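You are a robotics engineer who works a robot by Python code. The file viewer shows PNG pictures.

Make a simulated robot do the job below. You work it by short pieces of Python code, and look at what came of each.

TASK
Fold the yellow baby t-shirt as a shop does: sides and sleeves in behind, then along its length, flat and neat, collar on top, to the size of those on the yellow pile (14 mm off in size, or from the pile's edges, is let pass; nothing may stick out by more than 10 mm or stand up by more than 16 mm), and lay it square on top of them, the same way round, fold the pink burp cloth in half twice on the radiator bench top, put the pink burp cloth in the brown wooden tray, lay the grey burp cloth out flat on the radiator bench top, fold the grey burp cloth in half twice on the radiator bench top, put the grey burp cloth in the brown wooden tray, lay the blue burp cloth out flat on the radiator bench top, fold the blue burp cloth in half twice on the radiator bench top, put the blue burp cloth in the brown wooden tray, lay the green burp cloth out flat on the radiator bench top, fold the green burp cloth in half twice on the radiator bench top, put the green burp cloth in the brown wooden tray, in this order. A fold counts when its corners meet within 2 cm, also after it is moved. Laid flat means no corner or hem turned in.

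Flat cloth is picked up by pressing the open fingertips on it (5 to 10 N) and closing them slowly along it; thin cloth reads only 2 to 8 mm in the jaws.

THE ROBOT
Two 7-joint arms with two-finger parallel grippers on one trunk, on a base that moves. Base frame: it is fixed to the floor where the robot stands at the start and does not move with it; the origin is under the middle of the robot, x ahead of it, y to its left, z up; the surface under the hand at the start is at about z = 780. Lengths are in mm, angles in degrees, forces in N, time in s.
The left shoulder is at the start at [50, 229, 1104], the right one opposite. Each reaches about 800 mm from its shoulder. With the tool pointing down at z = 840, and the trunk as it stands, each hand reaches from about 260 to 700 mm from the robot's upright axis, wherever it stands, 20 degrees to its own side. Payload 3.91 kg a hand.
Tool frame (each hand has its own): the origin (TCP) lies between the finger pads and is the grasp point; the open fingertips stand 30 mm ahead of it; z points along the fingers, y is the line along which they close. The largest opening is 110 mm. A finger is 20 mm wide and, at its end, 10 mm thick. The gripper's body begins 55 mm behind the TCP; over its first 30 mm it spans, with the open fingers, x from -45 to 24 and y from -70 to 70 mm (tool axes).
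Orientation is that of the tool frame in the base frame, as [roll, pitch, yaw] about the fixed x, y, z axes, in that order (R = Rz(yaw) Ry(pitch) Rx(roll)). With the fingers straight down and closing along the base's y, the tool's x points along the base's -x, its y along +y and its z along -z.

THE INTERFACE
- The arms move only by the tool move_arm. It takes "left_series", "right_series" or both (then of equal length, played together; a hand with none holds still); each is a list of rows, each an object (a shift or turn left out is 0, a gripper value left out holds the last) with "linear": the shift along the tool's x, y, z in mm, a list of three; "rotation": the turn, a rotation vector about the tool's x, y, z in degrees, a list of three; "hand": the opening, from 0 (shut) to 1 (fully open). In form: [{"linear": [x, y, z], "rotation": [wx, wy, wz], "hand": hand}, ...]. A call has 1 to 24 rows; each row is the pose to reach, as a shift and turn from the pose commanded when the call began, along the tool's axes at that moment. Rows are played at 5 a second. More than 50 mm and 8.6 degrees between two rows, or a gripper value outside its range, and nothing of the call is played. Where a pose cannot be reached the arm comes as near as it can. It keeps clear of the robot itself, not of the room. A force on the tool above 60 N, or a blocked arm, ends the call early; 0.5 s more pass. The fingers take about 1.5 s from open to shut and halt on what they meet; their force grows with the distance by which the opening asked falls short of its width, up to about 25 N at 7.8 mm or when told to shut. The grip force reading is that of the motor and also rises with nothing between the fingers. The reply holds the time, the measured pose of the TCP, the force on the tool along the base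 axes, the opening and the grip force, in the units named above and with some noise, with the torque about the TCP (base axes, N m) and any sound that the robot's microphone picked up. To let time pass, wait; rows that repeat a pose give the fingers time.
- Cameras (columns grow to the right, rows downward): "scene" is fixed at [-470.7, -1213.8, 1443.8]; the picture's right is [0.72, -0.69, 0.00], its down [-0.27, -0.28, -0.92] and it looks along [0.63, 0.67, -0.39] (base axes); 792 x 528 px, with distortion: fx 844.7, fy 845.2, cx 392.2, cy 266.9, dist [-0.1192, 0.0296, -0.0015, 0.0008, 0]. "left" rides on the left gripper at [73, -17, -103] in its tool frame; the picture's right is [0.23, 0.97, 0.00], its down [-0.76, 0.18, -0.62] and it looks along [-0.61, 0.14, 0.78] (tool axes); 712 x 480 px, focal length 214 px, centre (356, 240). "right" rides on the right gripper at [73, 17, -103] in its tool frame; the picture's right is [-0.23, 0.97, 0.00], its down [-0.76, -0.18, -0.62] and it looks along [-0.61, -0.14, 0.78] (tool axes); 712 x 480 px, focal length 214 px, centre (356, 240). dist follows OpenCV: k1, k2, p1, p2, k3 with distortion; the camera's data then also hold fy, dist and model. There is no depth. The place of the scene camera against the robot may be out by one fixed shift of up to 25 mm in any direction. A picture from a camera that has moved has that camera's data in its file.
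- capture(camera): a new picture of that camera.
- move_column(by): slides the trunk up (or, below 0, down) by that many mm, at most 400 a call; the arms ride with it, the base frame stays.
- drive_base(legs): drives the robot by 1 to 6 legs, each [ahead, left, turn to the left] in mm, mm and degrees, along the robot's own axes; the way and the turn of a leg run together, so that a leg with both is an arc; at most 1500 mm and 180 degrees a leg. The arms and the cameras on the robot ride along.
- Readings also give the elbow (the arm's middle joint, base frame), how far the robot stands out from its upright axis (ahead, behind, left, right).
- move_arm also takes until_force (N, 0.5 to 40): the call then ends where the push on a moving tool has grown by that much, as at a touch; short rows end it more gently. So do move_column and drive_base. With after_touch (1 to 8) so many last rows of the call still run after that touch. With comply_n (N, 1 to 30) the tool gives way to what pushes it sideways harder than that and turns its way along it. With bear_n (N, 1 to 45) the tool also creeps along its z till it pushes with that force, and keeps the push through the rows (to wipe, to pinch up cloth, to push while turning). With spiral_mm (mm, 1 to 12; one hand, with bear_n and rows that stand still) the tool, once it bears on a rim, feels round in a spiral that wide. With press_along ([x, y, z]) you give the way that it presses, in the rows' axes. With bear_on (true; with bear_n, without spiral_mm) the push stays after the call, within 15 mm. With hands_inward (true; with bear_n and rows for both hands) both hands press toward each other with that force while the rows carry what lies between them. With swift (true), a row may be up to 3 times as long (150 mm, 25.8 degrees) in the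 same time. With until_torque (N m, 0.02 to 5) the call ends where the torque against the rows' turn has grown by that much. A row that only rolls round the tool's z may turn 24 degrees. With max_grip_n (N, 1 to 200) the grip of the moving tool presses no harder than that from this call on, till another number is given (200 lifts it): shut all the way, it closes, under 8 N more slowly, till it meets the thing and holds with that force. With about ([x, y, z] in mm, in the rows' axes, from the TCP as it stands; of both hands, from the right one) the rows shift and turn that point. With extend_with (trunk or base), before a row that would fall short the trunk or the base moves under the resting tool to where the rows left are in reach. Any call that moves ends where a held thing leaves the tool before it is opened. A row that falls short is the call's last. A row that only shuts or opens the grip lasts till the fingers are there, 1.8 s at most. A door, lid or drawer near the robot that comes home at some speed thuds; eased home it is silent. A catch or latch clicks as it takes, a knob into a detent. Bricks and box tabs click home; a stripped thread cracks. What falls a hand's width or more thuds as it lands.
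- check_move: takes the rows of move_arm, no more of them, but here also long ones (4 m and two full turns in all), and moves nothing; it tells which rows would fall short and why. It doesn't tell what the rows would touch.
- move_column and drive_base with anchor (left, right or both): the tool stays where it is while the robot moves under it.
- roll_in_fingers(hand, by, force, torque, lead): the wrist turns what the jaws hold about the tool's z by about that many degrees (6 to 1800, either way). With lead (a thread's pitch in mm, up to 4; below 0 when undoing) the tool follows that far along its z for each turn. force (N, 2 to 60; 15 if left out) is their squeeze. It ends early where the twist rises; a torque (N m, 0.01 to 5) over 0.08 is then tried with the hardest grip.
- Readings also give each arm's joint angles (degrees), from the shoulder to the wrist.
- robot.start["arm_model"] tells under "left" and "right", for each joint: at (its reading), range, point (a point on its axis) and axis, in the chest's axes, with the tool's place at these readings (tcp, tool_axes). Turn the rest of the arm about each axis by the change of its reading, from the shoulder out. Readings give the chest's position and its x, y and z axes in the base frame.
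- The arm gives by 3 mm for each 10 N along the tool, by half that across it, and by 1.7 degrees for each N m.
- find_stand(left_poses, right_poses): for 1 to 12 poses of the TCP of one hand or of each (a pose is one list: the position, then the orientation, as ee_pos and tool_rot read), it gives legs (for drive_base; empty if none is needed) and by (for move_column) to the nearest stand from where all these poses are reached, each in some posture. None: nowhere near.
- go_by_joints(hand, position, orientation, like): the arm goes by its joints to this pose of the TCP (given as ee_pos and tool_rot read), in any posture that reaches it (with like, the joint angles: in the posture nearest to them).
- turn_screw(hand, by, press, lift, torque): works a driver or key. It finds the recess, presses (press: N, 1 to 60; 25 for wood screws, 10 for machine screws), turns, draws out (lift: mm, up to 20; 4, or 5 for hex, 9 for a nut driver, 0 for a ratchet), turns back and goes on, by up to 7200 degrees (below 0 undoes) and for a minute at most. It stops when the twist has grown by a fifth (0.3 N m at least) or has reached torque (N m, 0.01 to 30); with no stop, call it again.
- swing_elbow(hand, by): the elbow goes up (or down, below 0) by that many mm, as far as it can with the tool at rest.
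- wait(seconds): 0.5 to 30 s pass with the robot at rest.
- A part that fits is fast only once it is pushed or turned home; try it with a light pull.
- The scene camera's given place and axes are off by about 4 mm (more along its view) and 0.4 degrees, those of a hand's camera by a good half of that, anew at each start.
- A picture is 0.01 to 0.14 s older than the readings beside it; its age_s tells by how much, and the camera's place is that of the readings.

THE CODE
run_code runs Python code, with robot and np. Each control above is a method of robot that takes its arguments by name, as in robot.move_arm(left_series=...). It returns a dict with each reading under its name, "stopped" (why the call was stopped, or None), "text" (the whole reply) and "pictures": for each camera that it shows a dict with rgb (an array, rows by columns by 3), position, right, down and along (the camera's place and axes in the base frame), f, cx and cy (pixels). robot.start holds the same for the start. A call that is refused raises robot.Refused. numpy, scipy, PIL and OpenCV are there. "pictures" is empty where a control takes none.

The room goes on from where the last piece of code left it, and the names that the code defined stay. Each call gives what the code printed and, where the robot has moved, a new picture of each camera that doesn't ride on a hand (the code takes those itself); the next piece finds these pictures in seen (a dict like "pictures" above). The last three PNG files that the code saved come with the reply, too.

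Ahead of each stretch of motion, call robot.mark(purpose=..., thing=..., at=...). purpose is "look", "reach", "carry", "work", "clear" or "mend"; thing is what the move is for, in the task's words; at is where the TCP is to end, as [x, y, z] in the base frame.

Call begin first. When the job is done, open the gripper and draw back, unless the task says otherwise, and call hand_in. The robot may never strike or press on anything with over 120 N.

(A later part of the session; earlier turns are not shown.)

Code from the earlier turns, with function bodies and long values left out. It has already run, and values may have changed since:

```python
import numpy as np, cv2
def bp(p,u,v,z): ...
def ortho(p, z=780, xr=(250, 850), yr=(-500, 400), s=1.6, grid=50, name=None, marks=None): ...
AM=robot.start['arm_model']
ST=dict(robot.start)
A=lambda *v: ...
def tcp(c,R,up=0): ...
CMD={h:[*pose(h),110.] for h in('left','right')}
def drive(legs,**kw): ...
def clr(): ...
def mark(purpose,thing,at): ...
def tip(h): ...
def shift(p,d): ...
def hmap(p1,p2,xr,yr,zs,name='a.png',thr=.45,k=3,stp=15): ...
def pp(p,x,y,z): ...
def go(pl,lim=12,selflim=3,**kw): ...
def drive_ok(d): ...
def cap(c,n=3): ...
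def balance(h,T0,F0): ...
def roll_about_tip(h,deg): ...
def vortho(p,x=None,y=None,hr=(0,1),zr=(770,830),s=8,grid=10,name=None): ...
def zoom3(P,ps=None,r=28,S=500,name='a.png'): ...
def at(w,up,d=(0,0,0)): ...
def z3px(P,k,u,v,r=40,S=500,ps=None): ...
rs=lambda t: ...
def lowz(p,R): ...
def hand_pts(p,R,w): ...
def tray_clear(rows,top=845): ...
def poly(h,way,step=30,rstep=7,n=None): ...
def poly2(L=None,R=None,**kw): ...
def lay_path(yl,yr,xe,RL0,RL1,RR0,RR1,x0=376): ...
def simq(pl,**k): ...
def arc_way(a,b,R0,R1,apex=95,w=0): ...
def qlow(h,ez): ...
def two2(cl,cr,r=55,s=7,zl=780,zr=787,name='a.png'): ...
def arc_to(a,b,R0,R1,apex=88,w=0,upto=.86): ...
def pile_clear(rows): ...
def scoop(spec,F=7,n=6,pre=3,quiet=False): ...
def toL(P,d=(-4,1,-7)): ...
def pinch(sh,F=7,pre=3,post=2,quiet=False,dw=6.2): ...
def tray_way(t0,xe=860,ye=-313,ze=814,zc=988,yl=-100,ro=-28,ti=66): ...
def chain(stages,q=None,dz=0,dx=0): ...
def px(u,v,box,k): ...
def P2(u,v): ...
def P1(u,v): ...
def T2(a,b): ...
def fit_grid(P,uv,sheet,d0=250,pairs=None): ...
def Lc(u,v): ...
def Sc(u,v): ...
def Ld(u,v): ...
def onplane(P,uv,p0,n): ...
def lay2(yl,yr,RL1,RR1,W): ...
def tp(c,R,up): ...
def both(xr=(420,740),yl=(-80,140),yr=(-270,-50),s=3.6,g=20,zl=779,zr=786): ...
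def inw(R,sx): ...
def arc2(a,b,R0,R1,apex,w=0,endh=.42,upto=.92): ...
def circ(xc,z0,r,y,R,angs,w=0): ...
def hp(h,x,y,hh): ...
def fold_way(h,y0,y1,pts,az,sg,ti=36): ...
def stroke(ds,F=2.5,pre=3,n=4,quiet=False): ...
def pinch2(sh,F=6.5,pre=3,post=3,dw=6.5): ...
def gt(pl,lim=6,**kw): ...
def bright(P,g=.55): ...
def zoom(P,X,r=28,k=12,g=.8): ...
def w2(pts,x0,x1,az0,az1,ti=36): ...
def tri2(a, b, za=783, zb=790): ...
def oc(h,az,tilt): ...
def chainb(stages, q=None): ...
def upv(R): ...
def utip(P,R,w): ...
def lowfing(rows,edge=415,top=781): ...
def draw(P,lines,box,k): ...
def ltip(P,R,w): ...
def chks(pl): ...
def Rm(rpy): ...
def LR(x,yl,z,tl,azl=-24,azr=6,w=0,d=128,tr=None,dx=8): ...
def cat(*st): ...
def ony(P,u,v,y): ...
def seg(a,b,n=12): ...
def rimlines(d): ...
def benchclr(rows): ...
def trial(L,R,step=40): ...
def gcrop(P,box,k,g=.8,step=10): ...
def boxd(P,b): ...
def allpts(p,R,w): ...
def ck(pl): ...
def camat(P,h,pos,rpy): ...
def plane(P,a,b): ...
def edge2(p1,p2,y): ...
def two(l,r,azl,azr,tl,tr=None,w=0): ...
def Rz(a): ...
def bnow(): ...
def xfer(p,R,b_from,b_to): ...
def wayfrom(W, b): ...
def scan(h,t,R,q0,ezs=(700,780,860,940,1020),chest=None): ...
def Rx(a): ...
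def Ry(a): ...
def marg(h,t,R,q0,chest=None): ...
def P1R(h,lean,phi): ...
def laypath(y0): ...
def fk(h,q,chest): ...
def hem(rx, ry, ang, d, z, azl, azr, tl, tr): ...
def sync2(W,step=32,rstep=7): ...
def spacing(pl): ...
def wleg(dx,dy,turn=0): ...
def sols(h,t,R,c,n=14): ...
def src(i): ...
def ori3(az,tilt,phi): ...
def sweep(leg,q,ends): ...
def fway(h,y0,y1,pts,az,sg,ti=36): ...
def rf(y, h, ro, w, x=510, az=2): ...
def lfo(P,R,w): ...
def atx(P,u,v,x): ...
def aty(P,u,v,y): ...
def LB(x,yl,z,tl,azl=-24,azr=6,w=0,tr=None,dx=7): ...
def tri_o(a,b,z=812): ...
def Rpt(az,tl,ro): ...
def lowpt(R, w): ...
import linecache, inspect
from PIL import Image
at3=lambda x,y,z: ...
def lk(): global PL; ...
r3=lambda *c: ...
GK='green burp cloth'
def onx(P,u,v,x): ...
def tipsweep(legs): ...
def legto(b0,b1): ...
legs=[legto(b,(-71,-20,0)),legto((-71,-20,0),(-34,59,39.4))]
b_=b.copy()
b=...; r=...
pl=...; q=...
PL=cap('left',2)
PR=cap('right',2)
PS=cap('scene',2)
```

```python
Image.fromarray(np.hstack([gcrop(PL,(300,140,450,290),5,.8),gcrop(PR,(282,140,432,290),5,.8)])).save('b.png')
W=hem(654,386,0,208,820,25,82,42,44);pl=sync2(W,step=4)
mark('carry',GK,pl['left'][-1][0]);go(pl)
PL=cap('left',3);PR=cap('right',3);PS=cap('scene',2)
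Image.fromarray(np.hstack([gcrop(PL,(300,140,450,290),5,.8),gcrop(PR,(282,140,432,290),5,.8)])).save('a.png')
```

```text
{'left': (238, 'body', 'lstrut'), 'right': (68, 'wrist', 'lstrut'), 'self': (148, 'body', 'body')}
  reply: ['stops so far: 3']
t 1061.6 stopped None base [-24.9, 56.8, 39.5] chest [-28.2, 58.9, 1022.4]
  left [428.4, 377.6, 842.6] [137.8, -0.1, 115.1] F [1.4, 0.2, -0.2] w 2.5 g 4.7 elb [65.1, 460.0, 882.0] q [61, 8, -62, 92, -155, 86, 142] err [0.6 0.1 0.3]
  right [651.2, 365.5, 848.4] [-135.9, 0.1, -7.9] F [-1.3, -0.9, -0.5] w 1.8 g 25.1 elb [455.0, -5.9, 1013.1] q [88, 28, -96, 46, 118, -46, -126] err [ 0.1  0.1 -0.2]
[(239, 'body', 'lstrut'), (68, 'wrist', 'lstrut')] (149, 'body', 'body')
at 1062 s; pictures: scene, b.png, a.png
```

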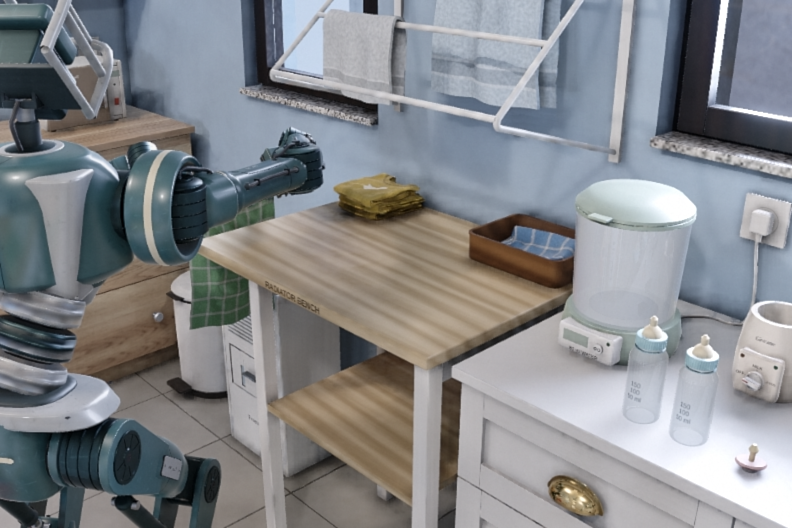

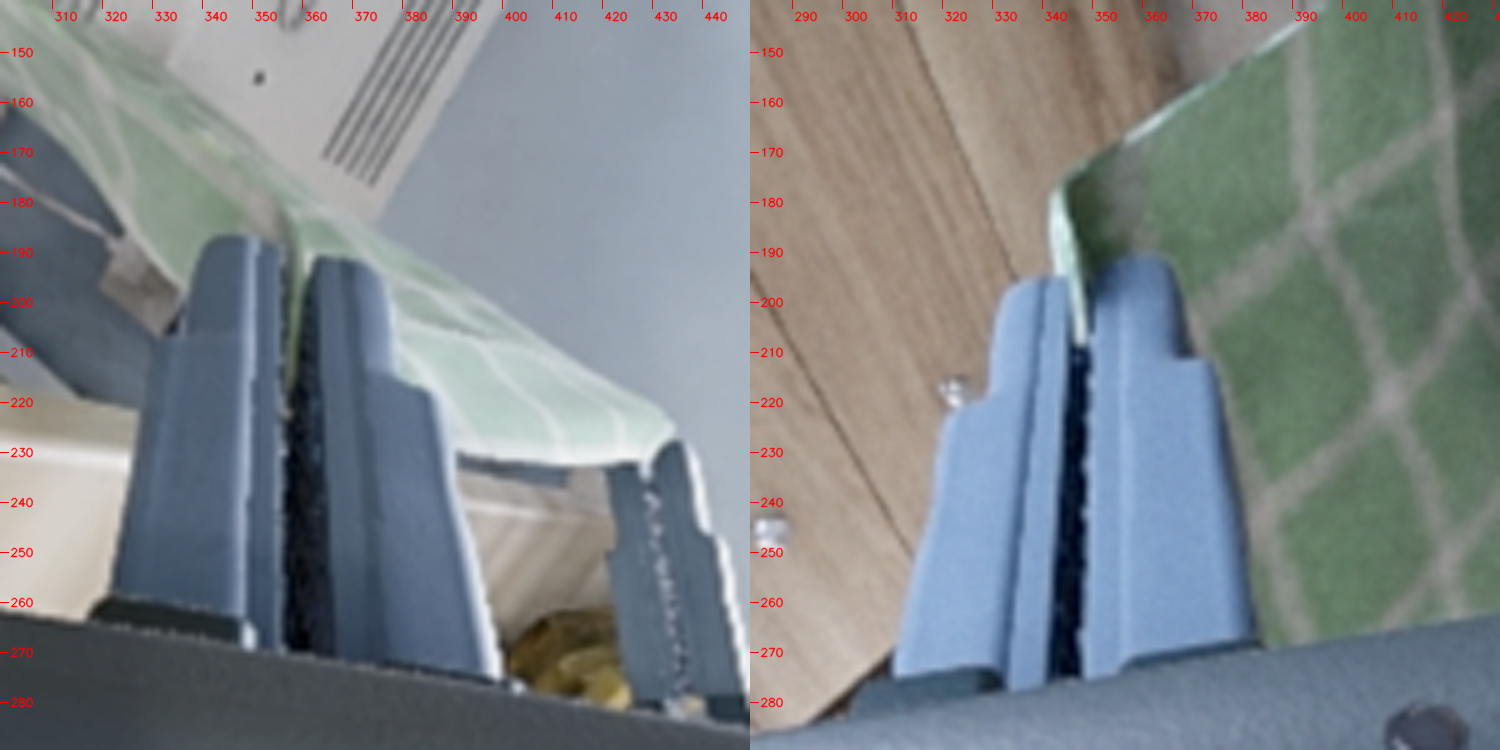

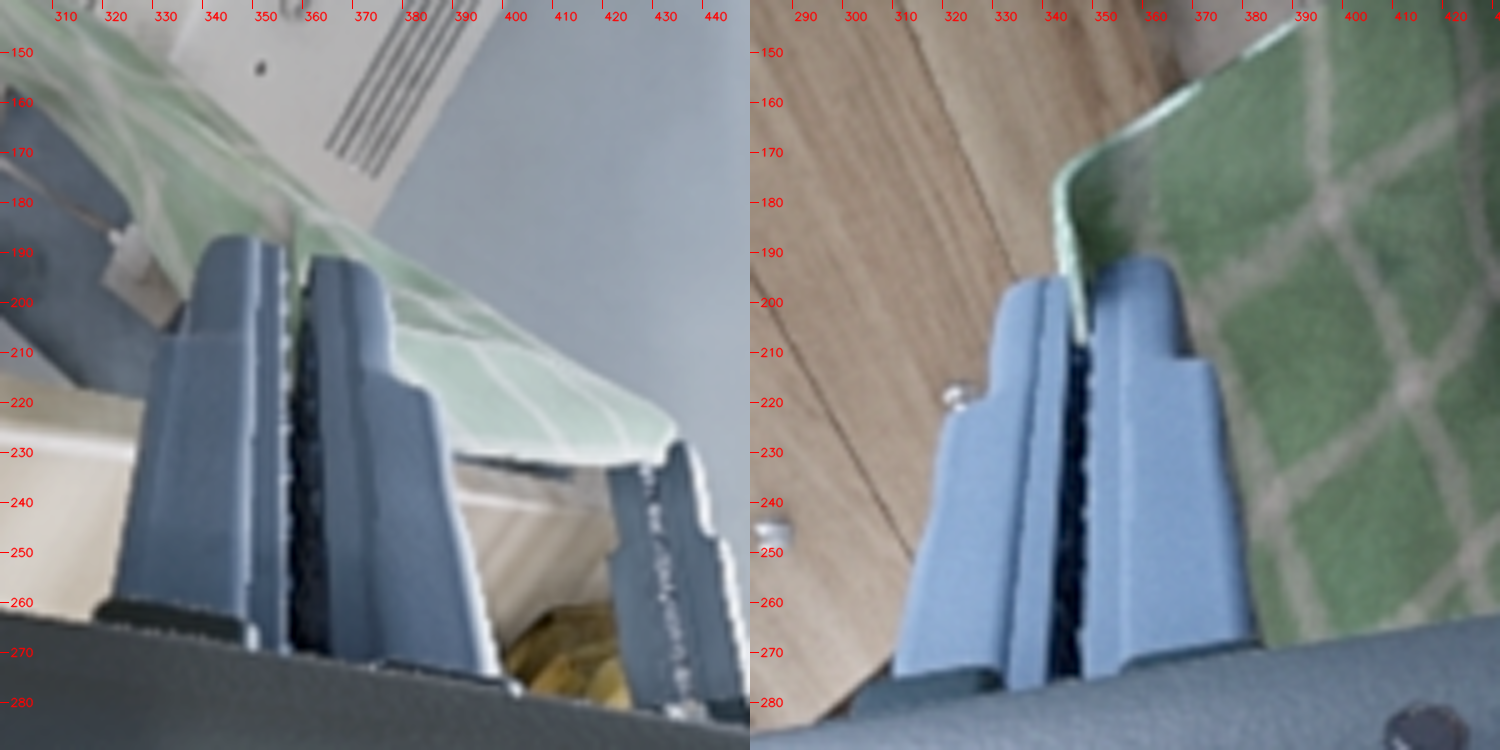

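```python
mark('work',GK,CMD['left'][0]+A(0,-480,0))
r=drive([wleg(0,-478)])
print([tip(h).round() for h in CMD])
PL=cap('left');PR=cap('right');PS=cap('scene')
Image.fromarray(np.hstack([bright(PL,.7)['rgb'],bright(PR,.7)['rgb']])).save('a.png')
ortho(PS,782,(380,760),(-160,300),2.2,40,'s.png');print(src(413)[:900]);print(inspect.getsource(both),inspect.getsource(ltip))
```

```text
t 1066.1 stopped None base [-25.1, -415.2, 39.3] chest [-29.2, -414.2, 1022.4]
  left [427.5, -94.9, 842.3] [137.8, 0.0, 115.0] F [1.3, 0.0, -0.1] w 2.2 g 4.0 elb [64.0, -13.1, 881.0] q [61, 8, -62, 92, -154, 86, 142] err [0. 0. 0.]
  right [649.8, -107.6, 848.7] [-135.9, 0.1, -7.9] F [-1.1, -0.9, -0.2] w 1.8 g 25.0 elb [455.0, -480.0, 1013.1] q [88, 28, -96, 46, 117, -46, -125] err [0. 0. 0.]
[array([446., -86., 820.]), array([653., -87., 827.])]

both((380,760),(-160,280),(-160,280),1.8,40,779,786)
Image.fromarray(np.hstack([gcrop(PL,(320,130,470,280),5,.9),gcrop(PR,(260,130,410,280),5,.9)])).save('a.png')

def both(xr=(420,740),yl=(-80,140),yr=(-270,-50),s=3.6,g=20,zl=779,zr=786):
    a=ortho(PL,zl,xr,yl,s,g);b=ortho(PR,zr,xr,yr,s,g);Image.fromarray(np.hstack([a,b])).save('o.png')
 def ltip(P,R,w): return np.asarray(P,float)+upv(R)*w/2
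at 1066 s; pictures: scene, a.png, s.png
```

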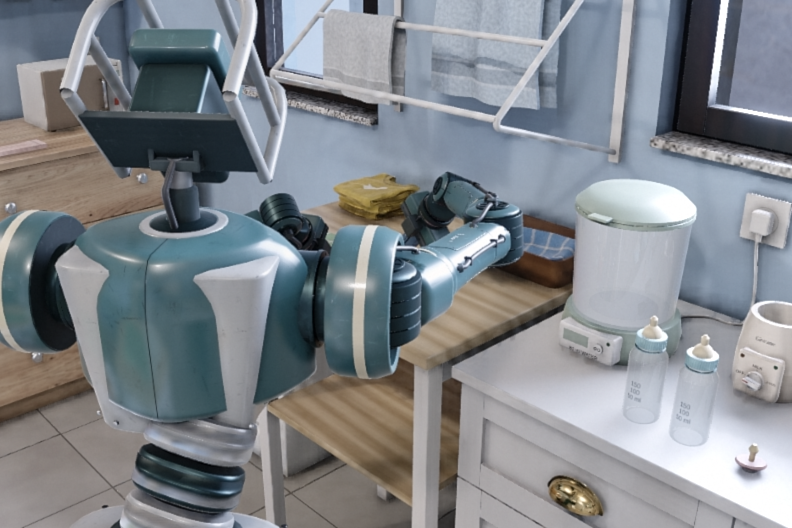

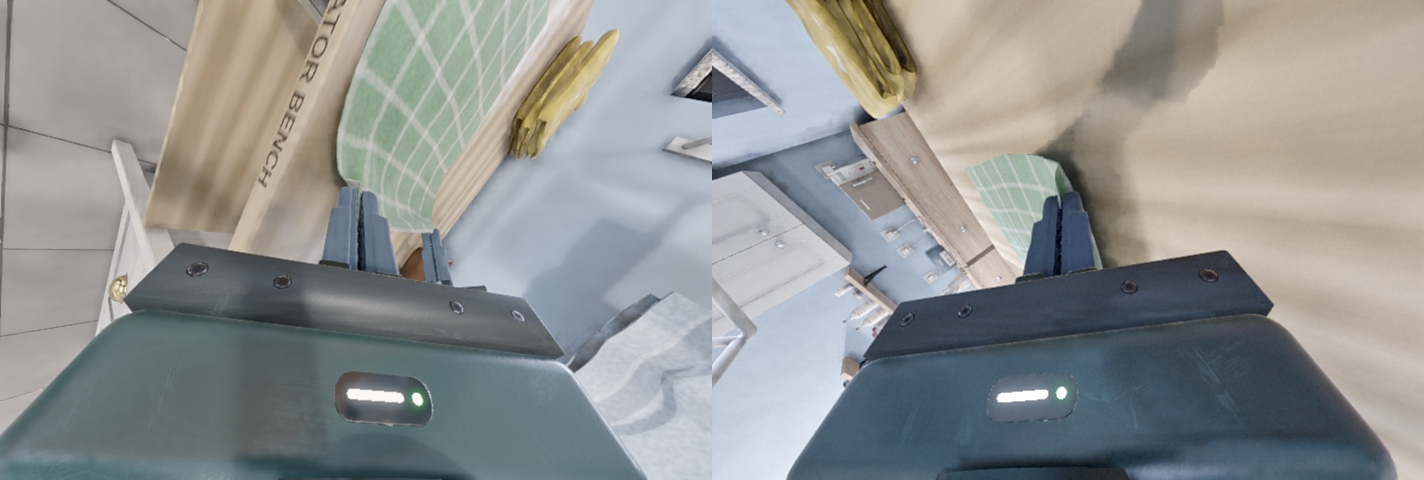

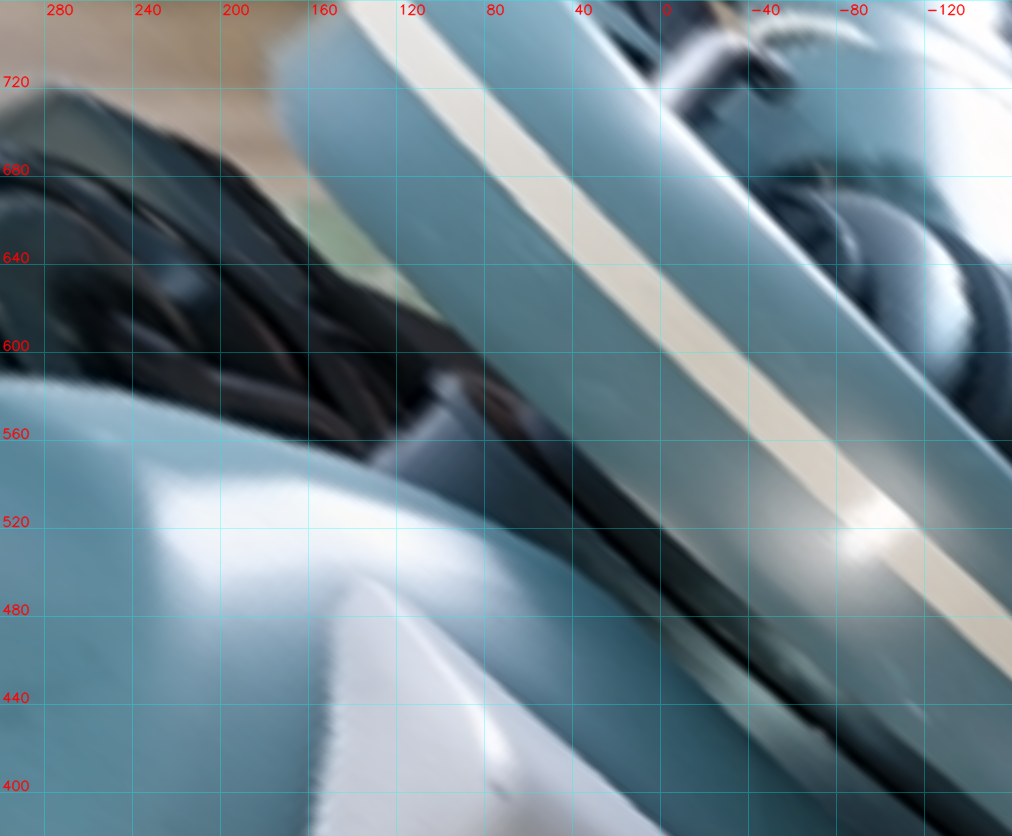

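```python
both((380,760),(-160,280),(-160,280),1.8,40,779,788)
```

```text
at 1066 s; pictures: o.png
```

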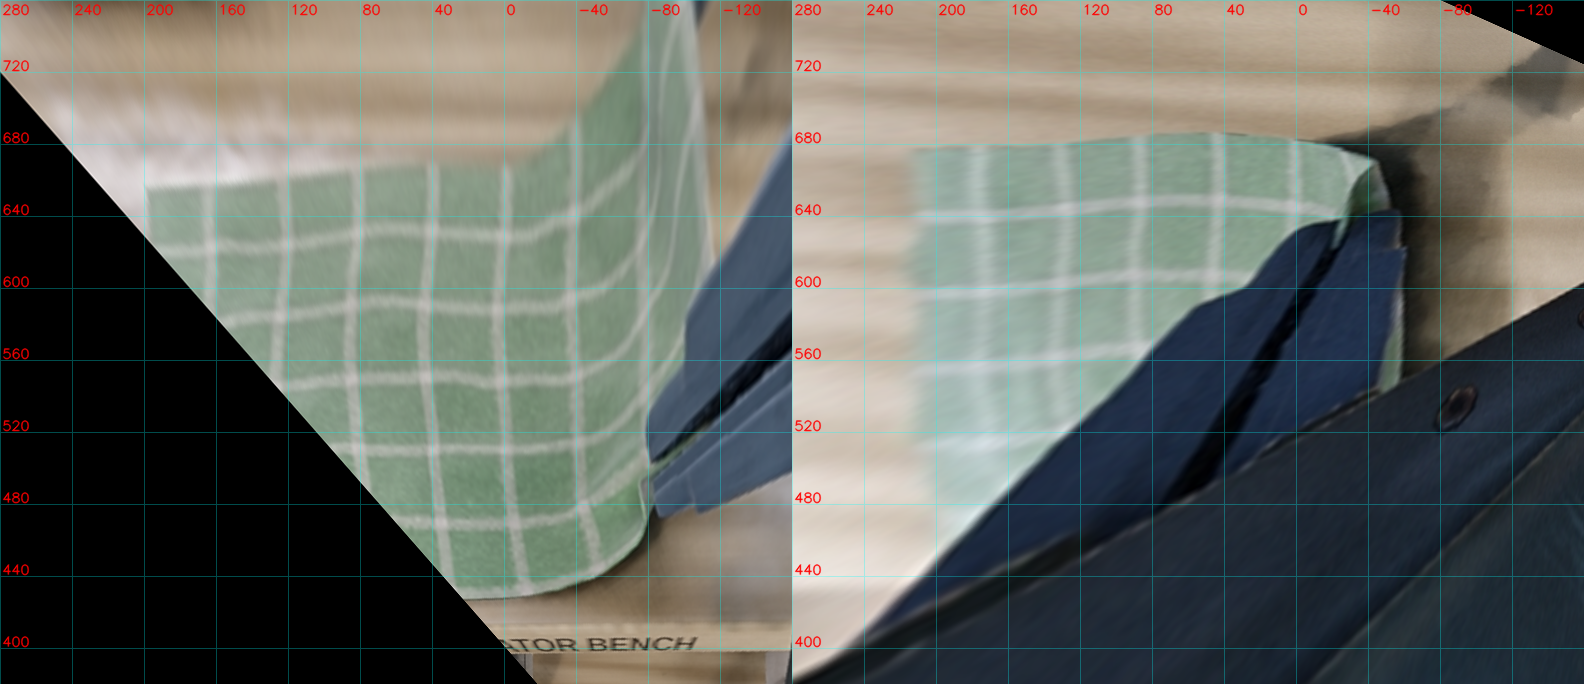

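```python
RL,RR=CMD['left'][1],CMD['right'][1]
l0=A(457,-130,790);r0=A(666,-128,802)
W=dict(L=[(A(453,-108,812),RL,0),(A(456,-122,800),RL,0),(l0,RL,0)],R=[(A(661,-107,820),RR,0),(A(665,-121,810),RR,0),(r0,RR,0)])
pl=sync2(W,step=10);print(ck(pl),min(boxd(allpts(*r),(785,973,-378,-133,780,845)) for r in pl['right']))
mark('work',GK,pl['left'][-1][0]);go(pl,quiet=True);print(ST['left_ft_force'],ST['right_ft_force'])
W=dict(L=[(ltip(l0,RL,14),RL,14),(ltip(l0+A(-1,-2,0),RL,18),RL,18),(ltip(l0+A(-13,-24,1),RL,18),RL,18),(ltip(l0+A(-22,-36,30),RL,24),RL,24)],
       R=[(ltip(r0,RR,14),RR,14),(ltip(r0+A(0,-2,0),RR,18),RR,18),(ltip(r0+A(5,-27,1),RR,18),RR,18),(ltip(r0+A(2,-40,30),RR,24),RR,24)])
pl=sync2(W,step=12)
for h in pl: pl[h]=pl[h][:2]+[pl[h][1]]+pl[h][2:]
print(min(boxd(allpts(*r),(785,973,-378,-133,780,845)) for r in pl['right']))
mark('clear',GK,pl['left'][-1][0]);go(pl)
PL=cap('left');PR=cap('right');PS=cap('scene')
both((380,760),(-180,260),(-180,260),1.8,40,779,789)
Image.fromarray(np.hstack([bright(PL,.7)['rgb'],bright(PR,.7)['rgb']])).save('a.png')
```

```text
every row is in reach 35.2
{'left': (222, 'body', 'bar'), 'right': (71, 'fore', 'steril'), 'self': (148, 'body', 'body')}
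  reply: ['stops so far: 3']
[2.0, 0.5, 0.4] [-1.3, -0.9, -0.4]
31.8
{'left': (218, 'body', 'bar'), 'right': (51, 'fore', 'steril'), 'self': (145, 'body', 'wrist')}
  reply: ['stops so far: 3']
t 1070.2 stopped None base [-25.1, -414.9, 39.3] chest [-29.1, -413.9, 1021.7]
  left [425.4, -170.2, 850.0] [137.7, 0.0, 115.0] F [-0.1, -0.2, 0.4] w 23.5 g 0.0 elb [93.0, -44.1, 884.9] q [62, 0, -67, 94, -157, 93, 149] err [ 0.6  0.6 -0.3]
  right [666.4, -180.3, 861.9] [-135.8, 0.0, -8.0] F [0.3, -0.8, -0.6] w 22.5 g 0.0 elb [465.0, -548.9, 1021.1] q [90, 41, -96, 58, 118, -47, -126] err [ 0.  -0.1  0. ]
[(219, 'body', 'bar'), (53, 'fore', 'steril')] (166, 'body', 'body')
at 1070 s; pictures: scene, o.png, a.png
```

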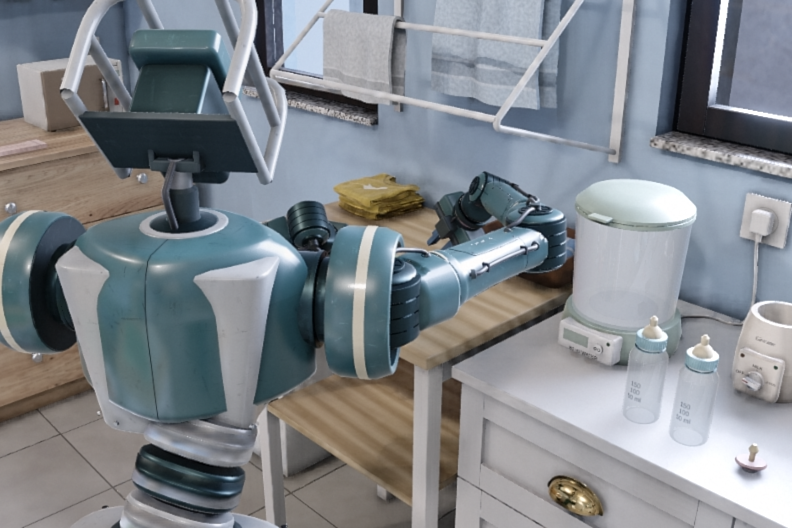

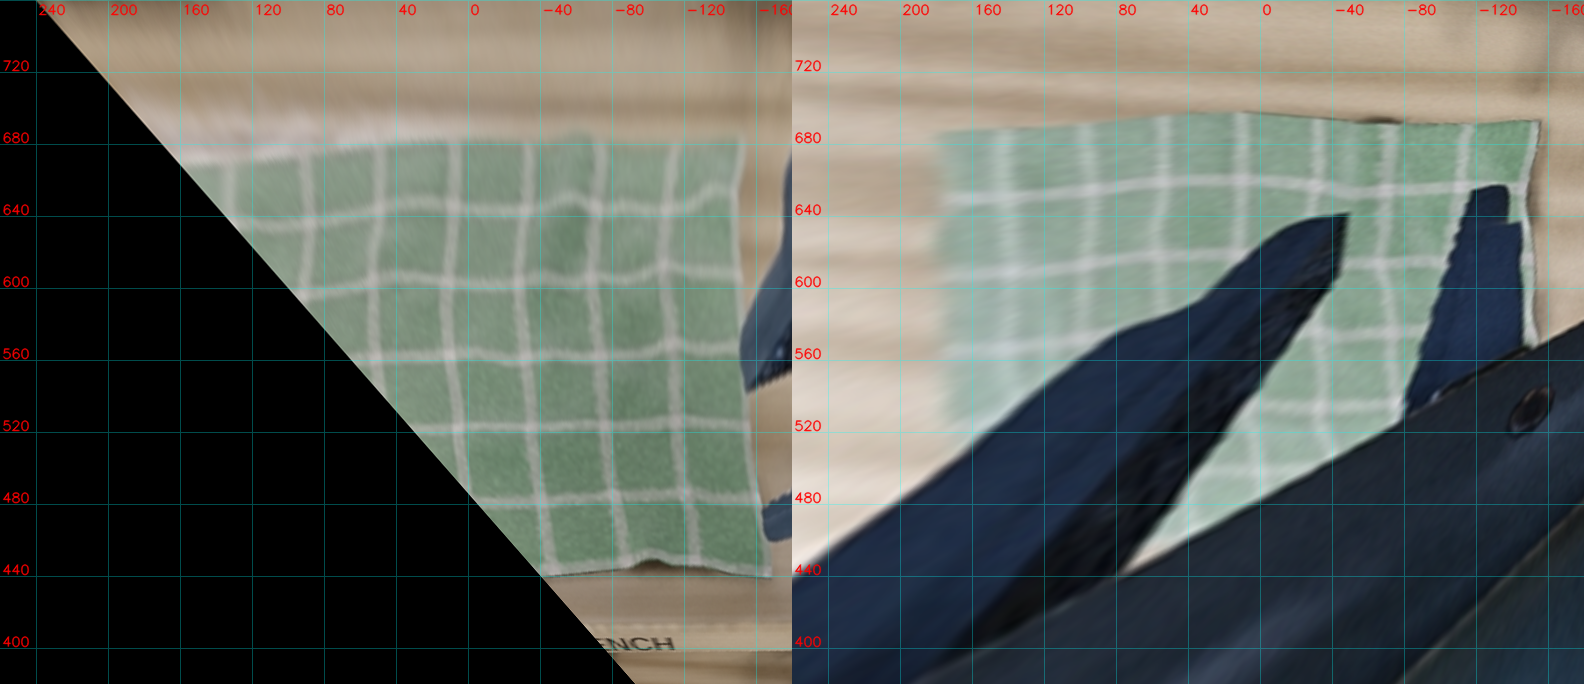

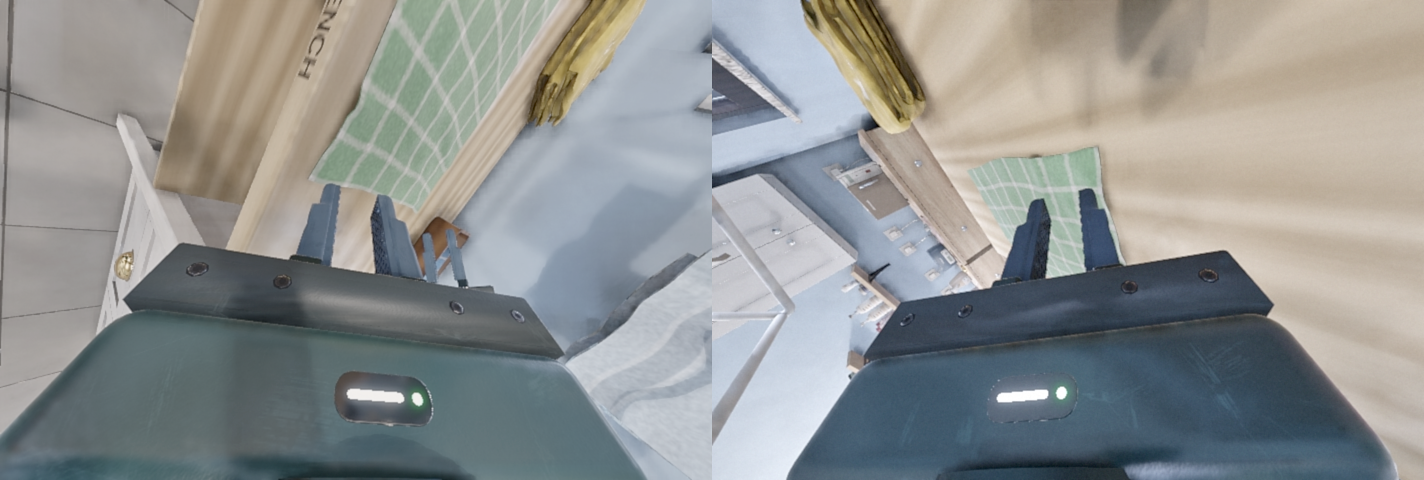

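```python
bF=(118,0,0)
RL1=ori3(-84,36,-2.5);RR1=ori3(88,36,2.5)
Wt=dict(L=[(A(640,134,828),RL1,38)],R=[(A(645,-130,840),RR1,38)])
Wn=wayfrom(Wt,bF);print([Wn[k][0][0].round() for k in 'LR'])
pl=sync2(Wn,step=35);w,q=simq(pl);print(len(pl['left']),w,{h:q[h].round().astype(int).tolist() for h in pl},ck(pl),[benchclr(pl[h]) for h in pl],tray_clear(pl['right']))
leg=legto(bnow(),bF);print(leg)
sw=sweep(leg,q,{h:pl[h][-1] for h in pl})
for o in sw[::2]+sw[-1:]: print(o)
```

```text
[array([294.,  19., 828.]), array([ 465., -182.,  840.])]
10 {'left': (224, 'body', 'bar', 0), 'lefterr': 0, 'right': (46, 'fore', 'rstrut', 4), 'righterr': 0, 'self': (168, 'body', 'body', 0)} {'left': [50, 27, -26, 87, -103, 101, 135], 'right': [100, 44, -106, 83, 130, -63, -60]} every row is in reach [(30.5, 'top', 0), (41.5, 'top', 1)] (np.float64(121.3), 0, [663.0, -147.0, 854.0])
[279.73799264399446, 349.4270299770512, -39.3]
((58, 'fore', 'rstrut'), np.float64(211.4), 49.9, [np.float64(421.4), np.float64(370.6)], [-25.0, -387.0, 37.0])
((57, 'fore', 'rstrut'), np.float64(194.9), 49.9, [np.float64(376.6), np.float64(352.1)], [-21.0, -331.0, 32.0])
((55, 'fore', 'rstrut'), np.float64(178.0), 37.9, [np.float64(331.3), np.float64(335.6)], [-12.0, -276.0, 27.0])
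((54, 'fore', 'rstrut'), np.float64(160.0), 37.9, [np.float64(285.6), np.float64(321.6)], [2.0, -222.0, 22.0])
((53, 'fore', 'rstrut'), np.float64(141.8), 37.9, [np.float64(239.4), np.float64(310.5)], [20.0, -169.0, 17.0])
((52, 'fore', 'rstrut'), np.float64(124.0), 37.9, [np.float64(193.6), np.float64(301.3)], [43.0, -118.0, 12.0])
((51, 'fore', 'rstrut'), np.float64(106.9), 37.9, [np.float64(147.6), np.float64(288.9)], [70.0, -69.0, 7.0])
((51, 'fore', 'rstrut'), np.float64(90.9), 37.9, [np.float64(97.5), np.float64(280.1)], [101.0, -22.0, 2.0])
((47, 'wrist', 'lstrut'), np.float64(83.3), 37.9, [np.float64(72.6), np.float64(277.2)], [118.0, 0.0, -0.0])
at 1070 s; pictures: scene
```

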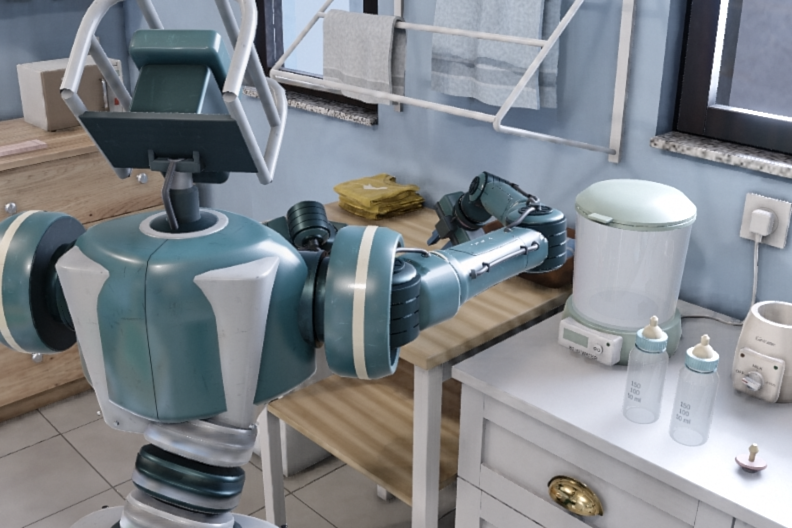

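```python
bF=(114,22,0)
Wn=wayfrom(Wt,bF)
pl=sync2(Wn,step=35);w,q=simq(pl);leg=legto(bnow(),bF)
sw=sweep(leg,q,{h:pl[h][-1] for h in pl});print(min(s[0] for s in sw),min(s[2] for s in sw),[benchclr(pl[h]) for h in pl],q)
assert min(s[0] for s in sw)[0]>30
mark('reach',GK,A(640,134,828)-30*RL1[:,2]);go(pl,quiet=True)
r=drive([leg])
print([tip(h).round() for h in CMD]);clr()
PL=cap('left',4);PR=cap('right',4);PS=cap('scene')
both((400,740),(-190,210),(-190,210),2,20,779,786)
Image.fromarray(np.hstack([bright(PL,.8)['rgb'],bright(PR,.8)['rgb']])).save('a.png')
```

```text
(47, 'wrist', 'lstrut') 37.9 [(30.3, 'top', 0), (41.5, 'top', 1)] {'left': array([  51.38837036,   23.96407096,  -27.28187662,   86.12993586,
       -104.9783543 ,  100.71386504,  136.40032749]), 'right': array([  99.38040635,   45.35267749, -105.40549638,   81.01761489,
        130.99951262,  -65.0409413 ,  -62.52877233])}
{'left': (223, 'body', 'bar'), 'right': (45, 'fore', 'rstrut'), 'self': (168, 'body', 'body')}
  reply: ['stops so far: 3']
t 1076.5 stopped None base [104.8, 27.0, -0.1] chest [108.3, 23.4, 1022.7]
  left [635.8, 148.1, 852.2] [-177.1, 36.0, 97.6] F [0.5, -0.2, -0.2] w 38.5 g 0.1 elb [393.0, 372.1, 858.1] q [52, 25, -28, 86, -104, 100, 136] err [0. 0. 0.]
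  right [641.5, -150.9, 864.4] [177.2, 35.8, -93.7] F [-0.3, 0.0, -0.8] w 38.5 g 0.0 elb [386.0, -415.1, 1050.0] q [98, 46, -103, 81, 129, -66, -62] err [0. 0. 0.]
[array([637., 130., 828.]), array([ 641., -133.,  840.])]
[(48, 'wrist', 'lstrut'), (56, 'fore', 'bar')] (232, 'fing', 'fing')
at 1076 s; pictures: scene, o.png, a.png
```

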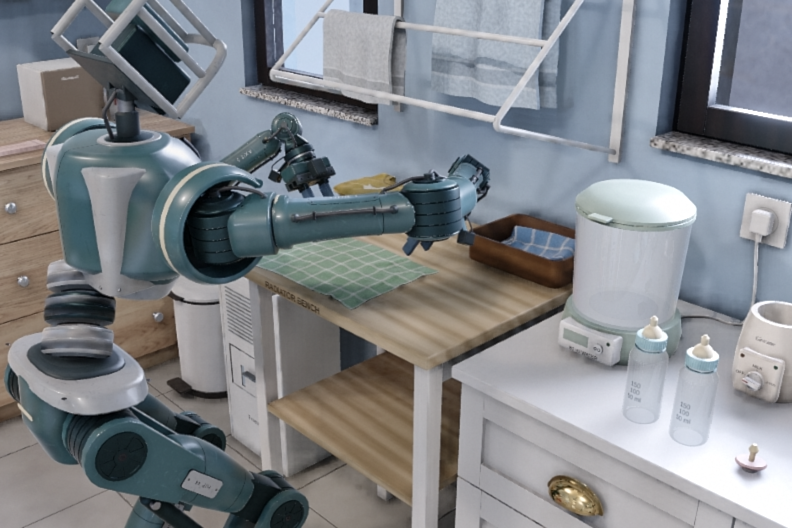

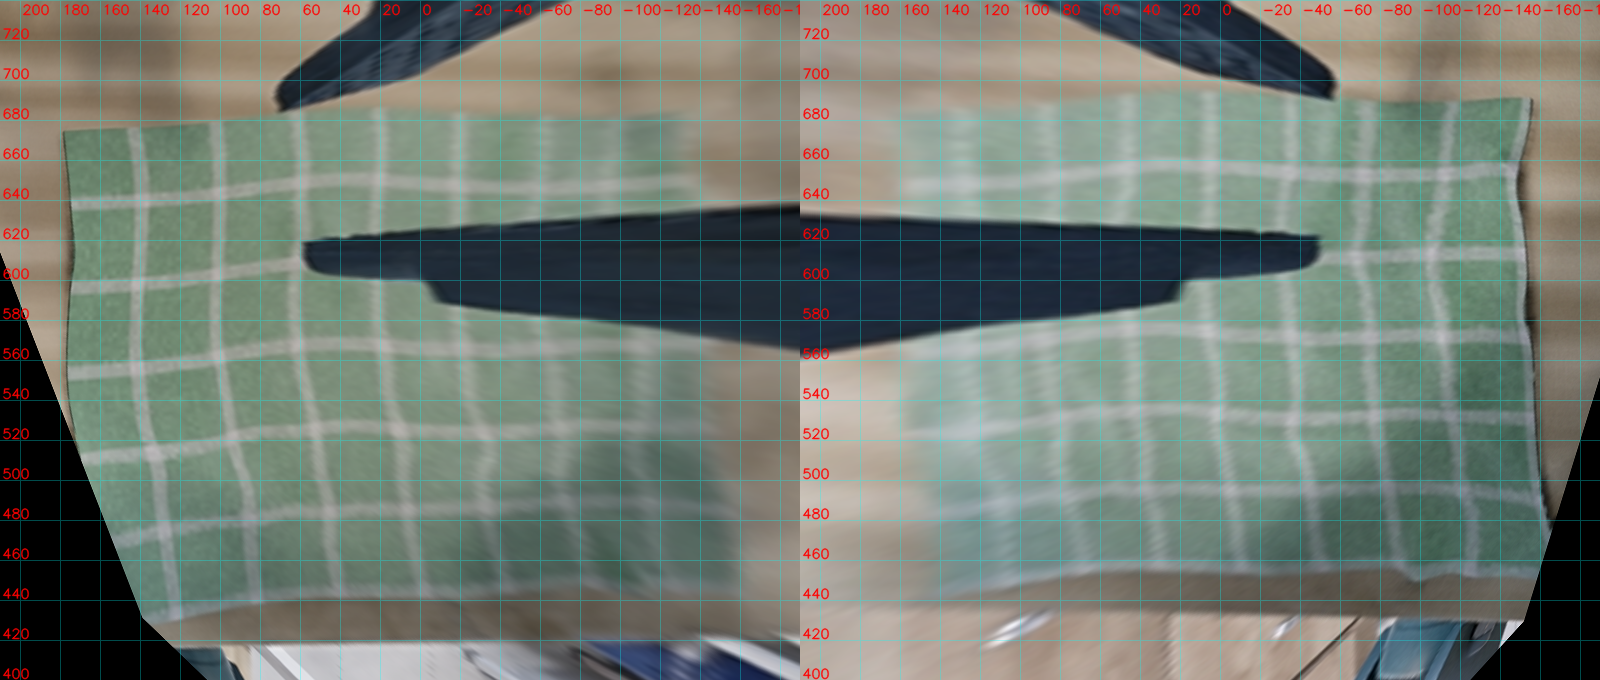

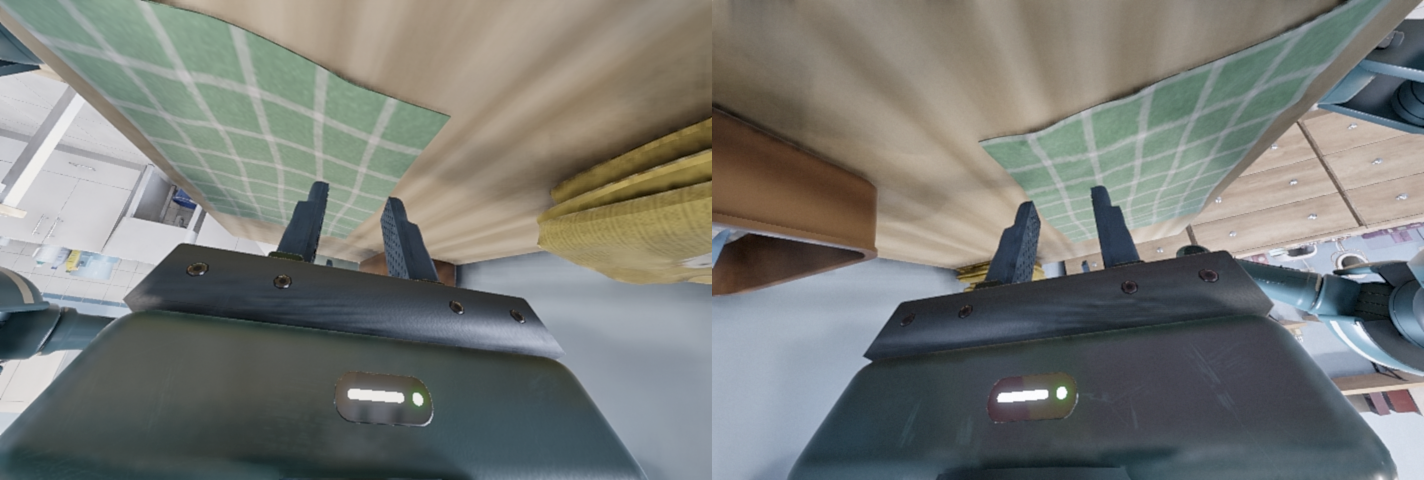

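```python
RL1=ori3(-87,36,-2.5);RR1=ori3(88,36,2.5)
cL=(663.5,156);cR=(678.5,-133)
mark('reach',GK,tcp(cL,RL1,-1))
pl=poly2(L=[(tp((659,153),RL1,24),RL1,38),(tp(cL,RL1,9),RL1,38),(tp(cL,RL1,2),RL1,38)],R=[(tp((672,-133),RR1,34),RR1,38),(tp(cR,RR1,19),RR1,38),(tp(cR,RR1,11),RR1,38)],step=14)
print([pile_clear(pl['left']),tray_clear(pl['right'])],[round(lowz(*pl[h][-1][:2]),1) for h in pl])
go(pl,quiet=True);print(ST['left_ft_force'],ST['right_ft_force'])
PL=cap('left',3);PR=cap('right',3)
both((610,720),(110,200),(-180,-90),8,10,779,786)
```

```text
[np.float64(37.0), (np.float64(35.4), 4, [749.0, -198.0, 848.0])] [np.float64(839.3), np.float64(848.3)]
{'left': (51, 'wrist', 'lstrut'), 'right': (59, 'fore', 'bar'), 'self': (235, 'fing', 'fing')}
  reply: ['stops so far: 3']
[0.1, -0.3, -0.1] [-0.4, -0.4, -0.6]
at 1078 s; pictures: scene, o.png
```

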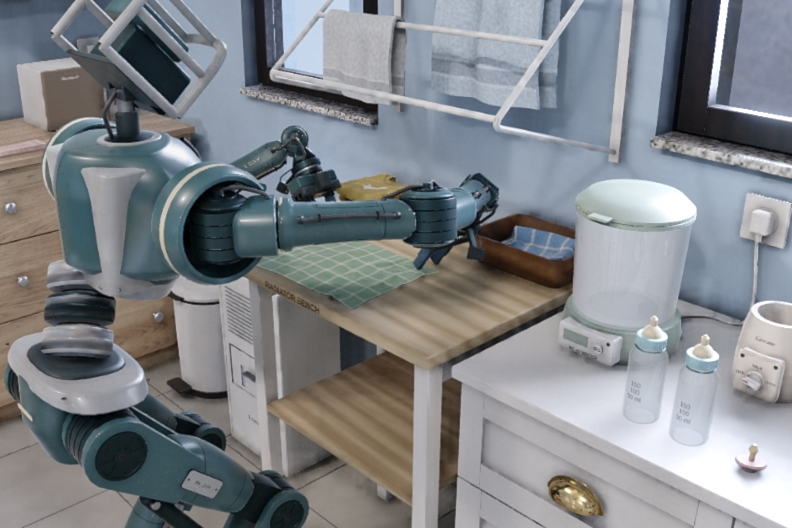

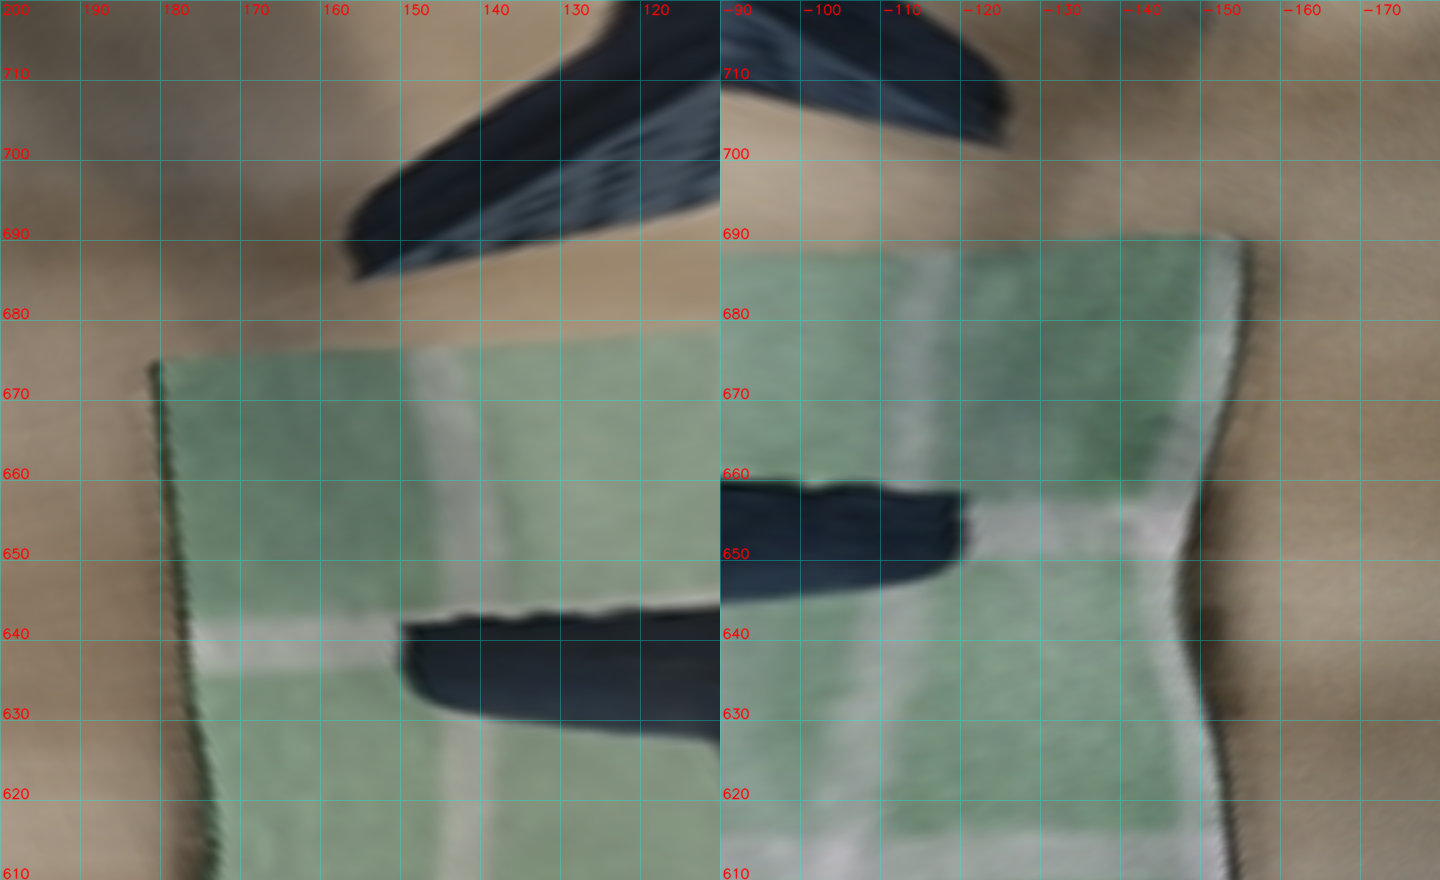

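```python
mark('reach',GK,tcp((648,156),RL1,-3))
pinch2({'left':A(-15,-0.7,0),'right':A(-15,0.5,0)},F=6.5,pre=4,post=4)
PL=cap('left',3);PR=cap('right',3)
Image.fromarray(np.hstack([zoom(PL,tip('left'),60,6),zoom(PR,tip('right'),60,6)])).save('o.png');print(tip('left'),tip('right'))
```

```text
reply: ['stops so far: 3']
left contact z 775.7 w 
right contact z 785.9 w 
t 1080.9 stopped None base [104.4, 26.5, -0.1] chest [106.9, 22.5, 1022.6]
  left [648.1, 166.8, 804.6] [-177.1, 36.4, 95.0] F [1.9, 0.1, 4.8] w 4.0 g 5.3 elb [384.0, 375.9, 850.1] q [49, 26, -29, 79, -104, 96, 126] err [0. 0. 0.]
  right [664.4, -143.6, 814.8] [177.4, 36.2, -93.5] F [0.0, -0.4, 7.2] w 3.0 g 3.4 elb [404.9, -393.9, 1020.0] q [90, 41, -101, 73, 128, -64, -67] err [0. 0. 0.]
[648.13759631 148.95560556 780.48410952] [ 664.12220359 -125.8500032   790.61611192]
at 1081 s; pictures: scene, o.png
```

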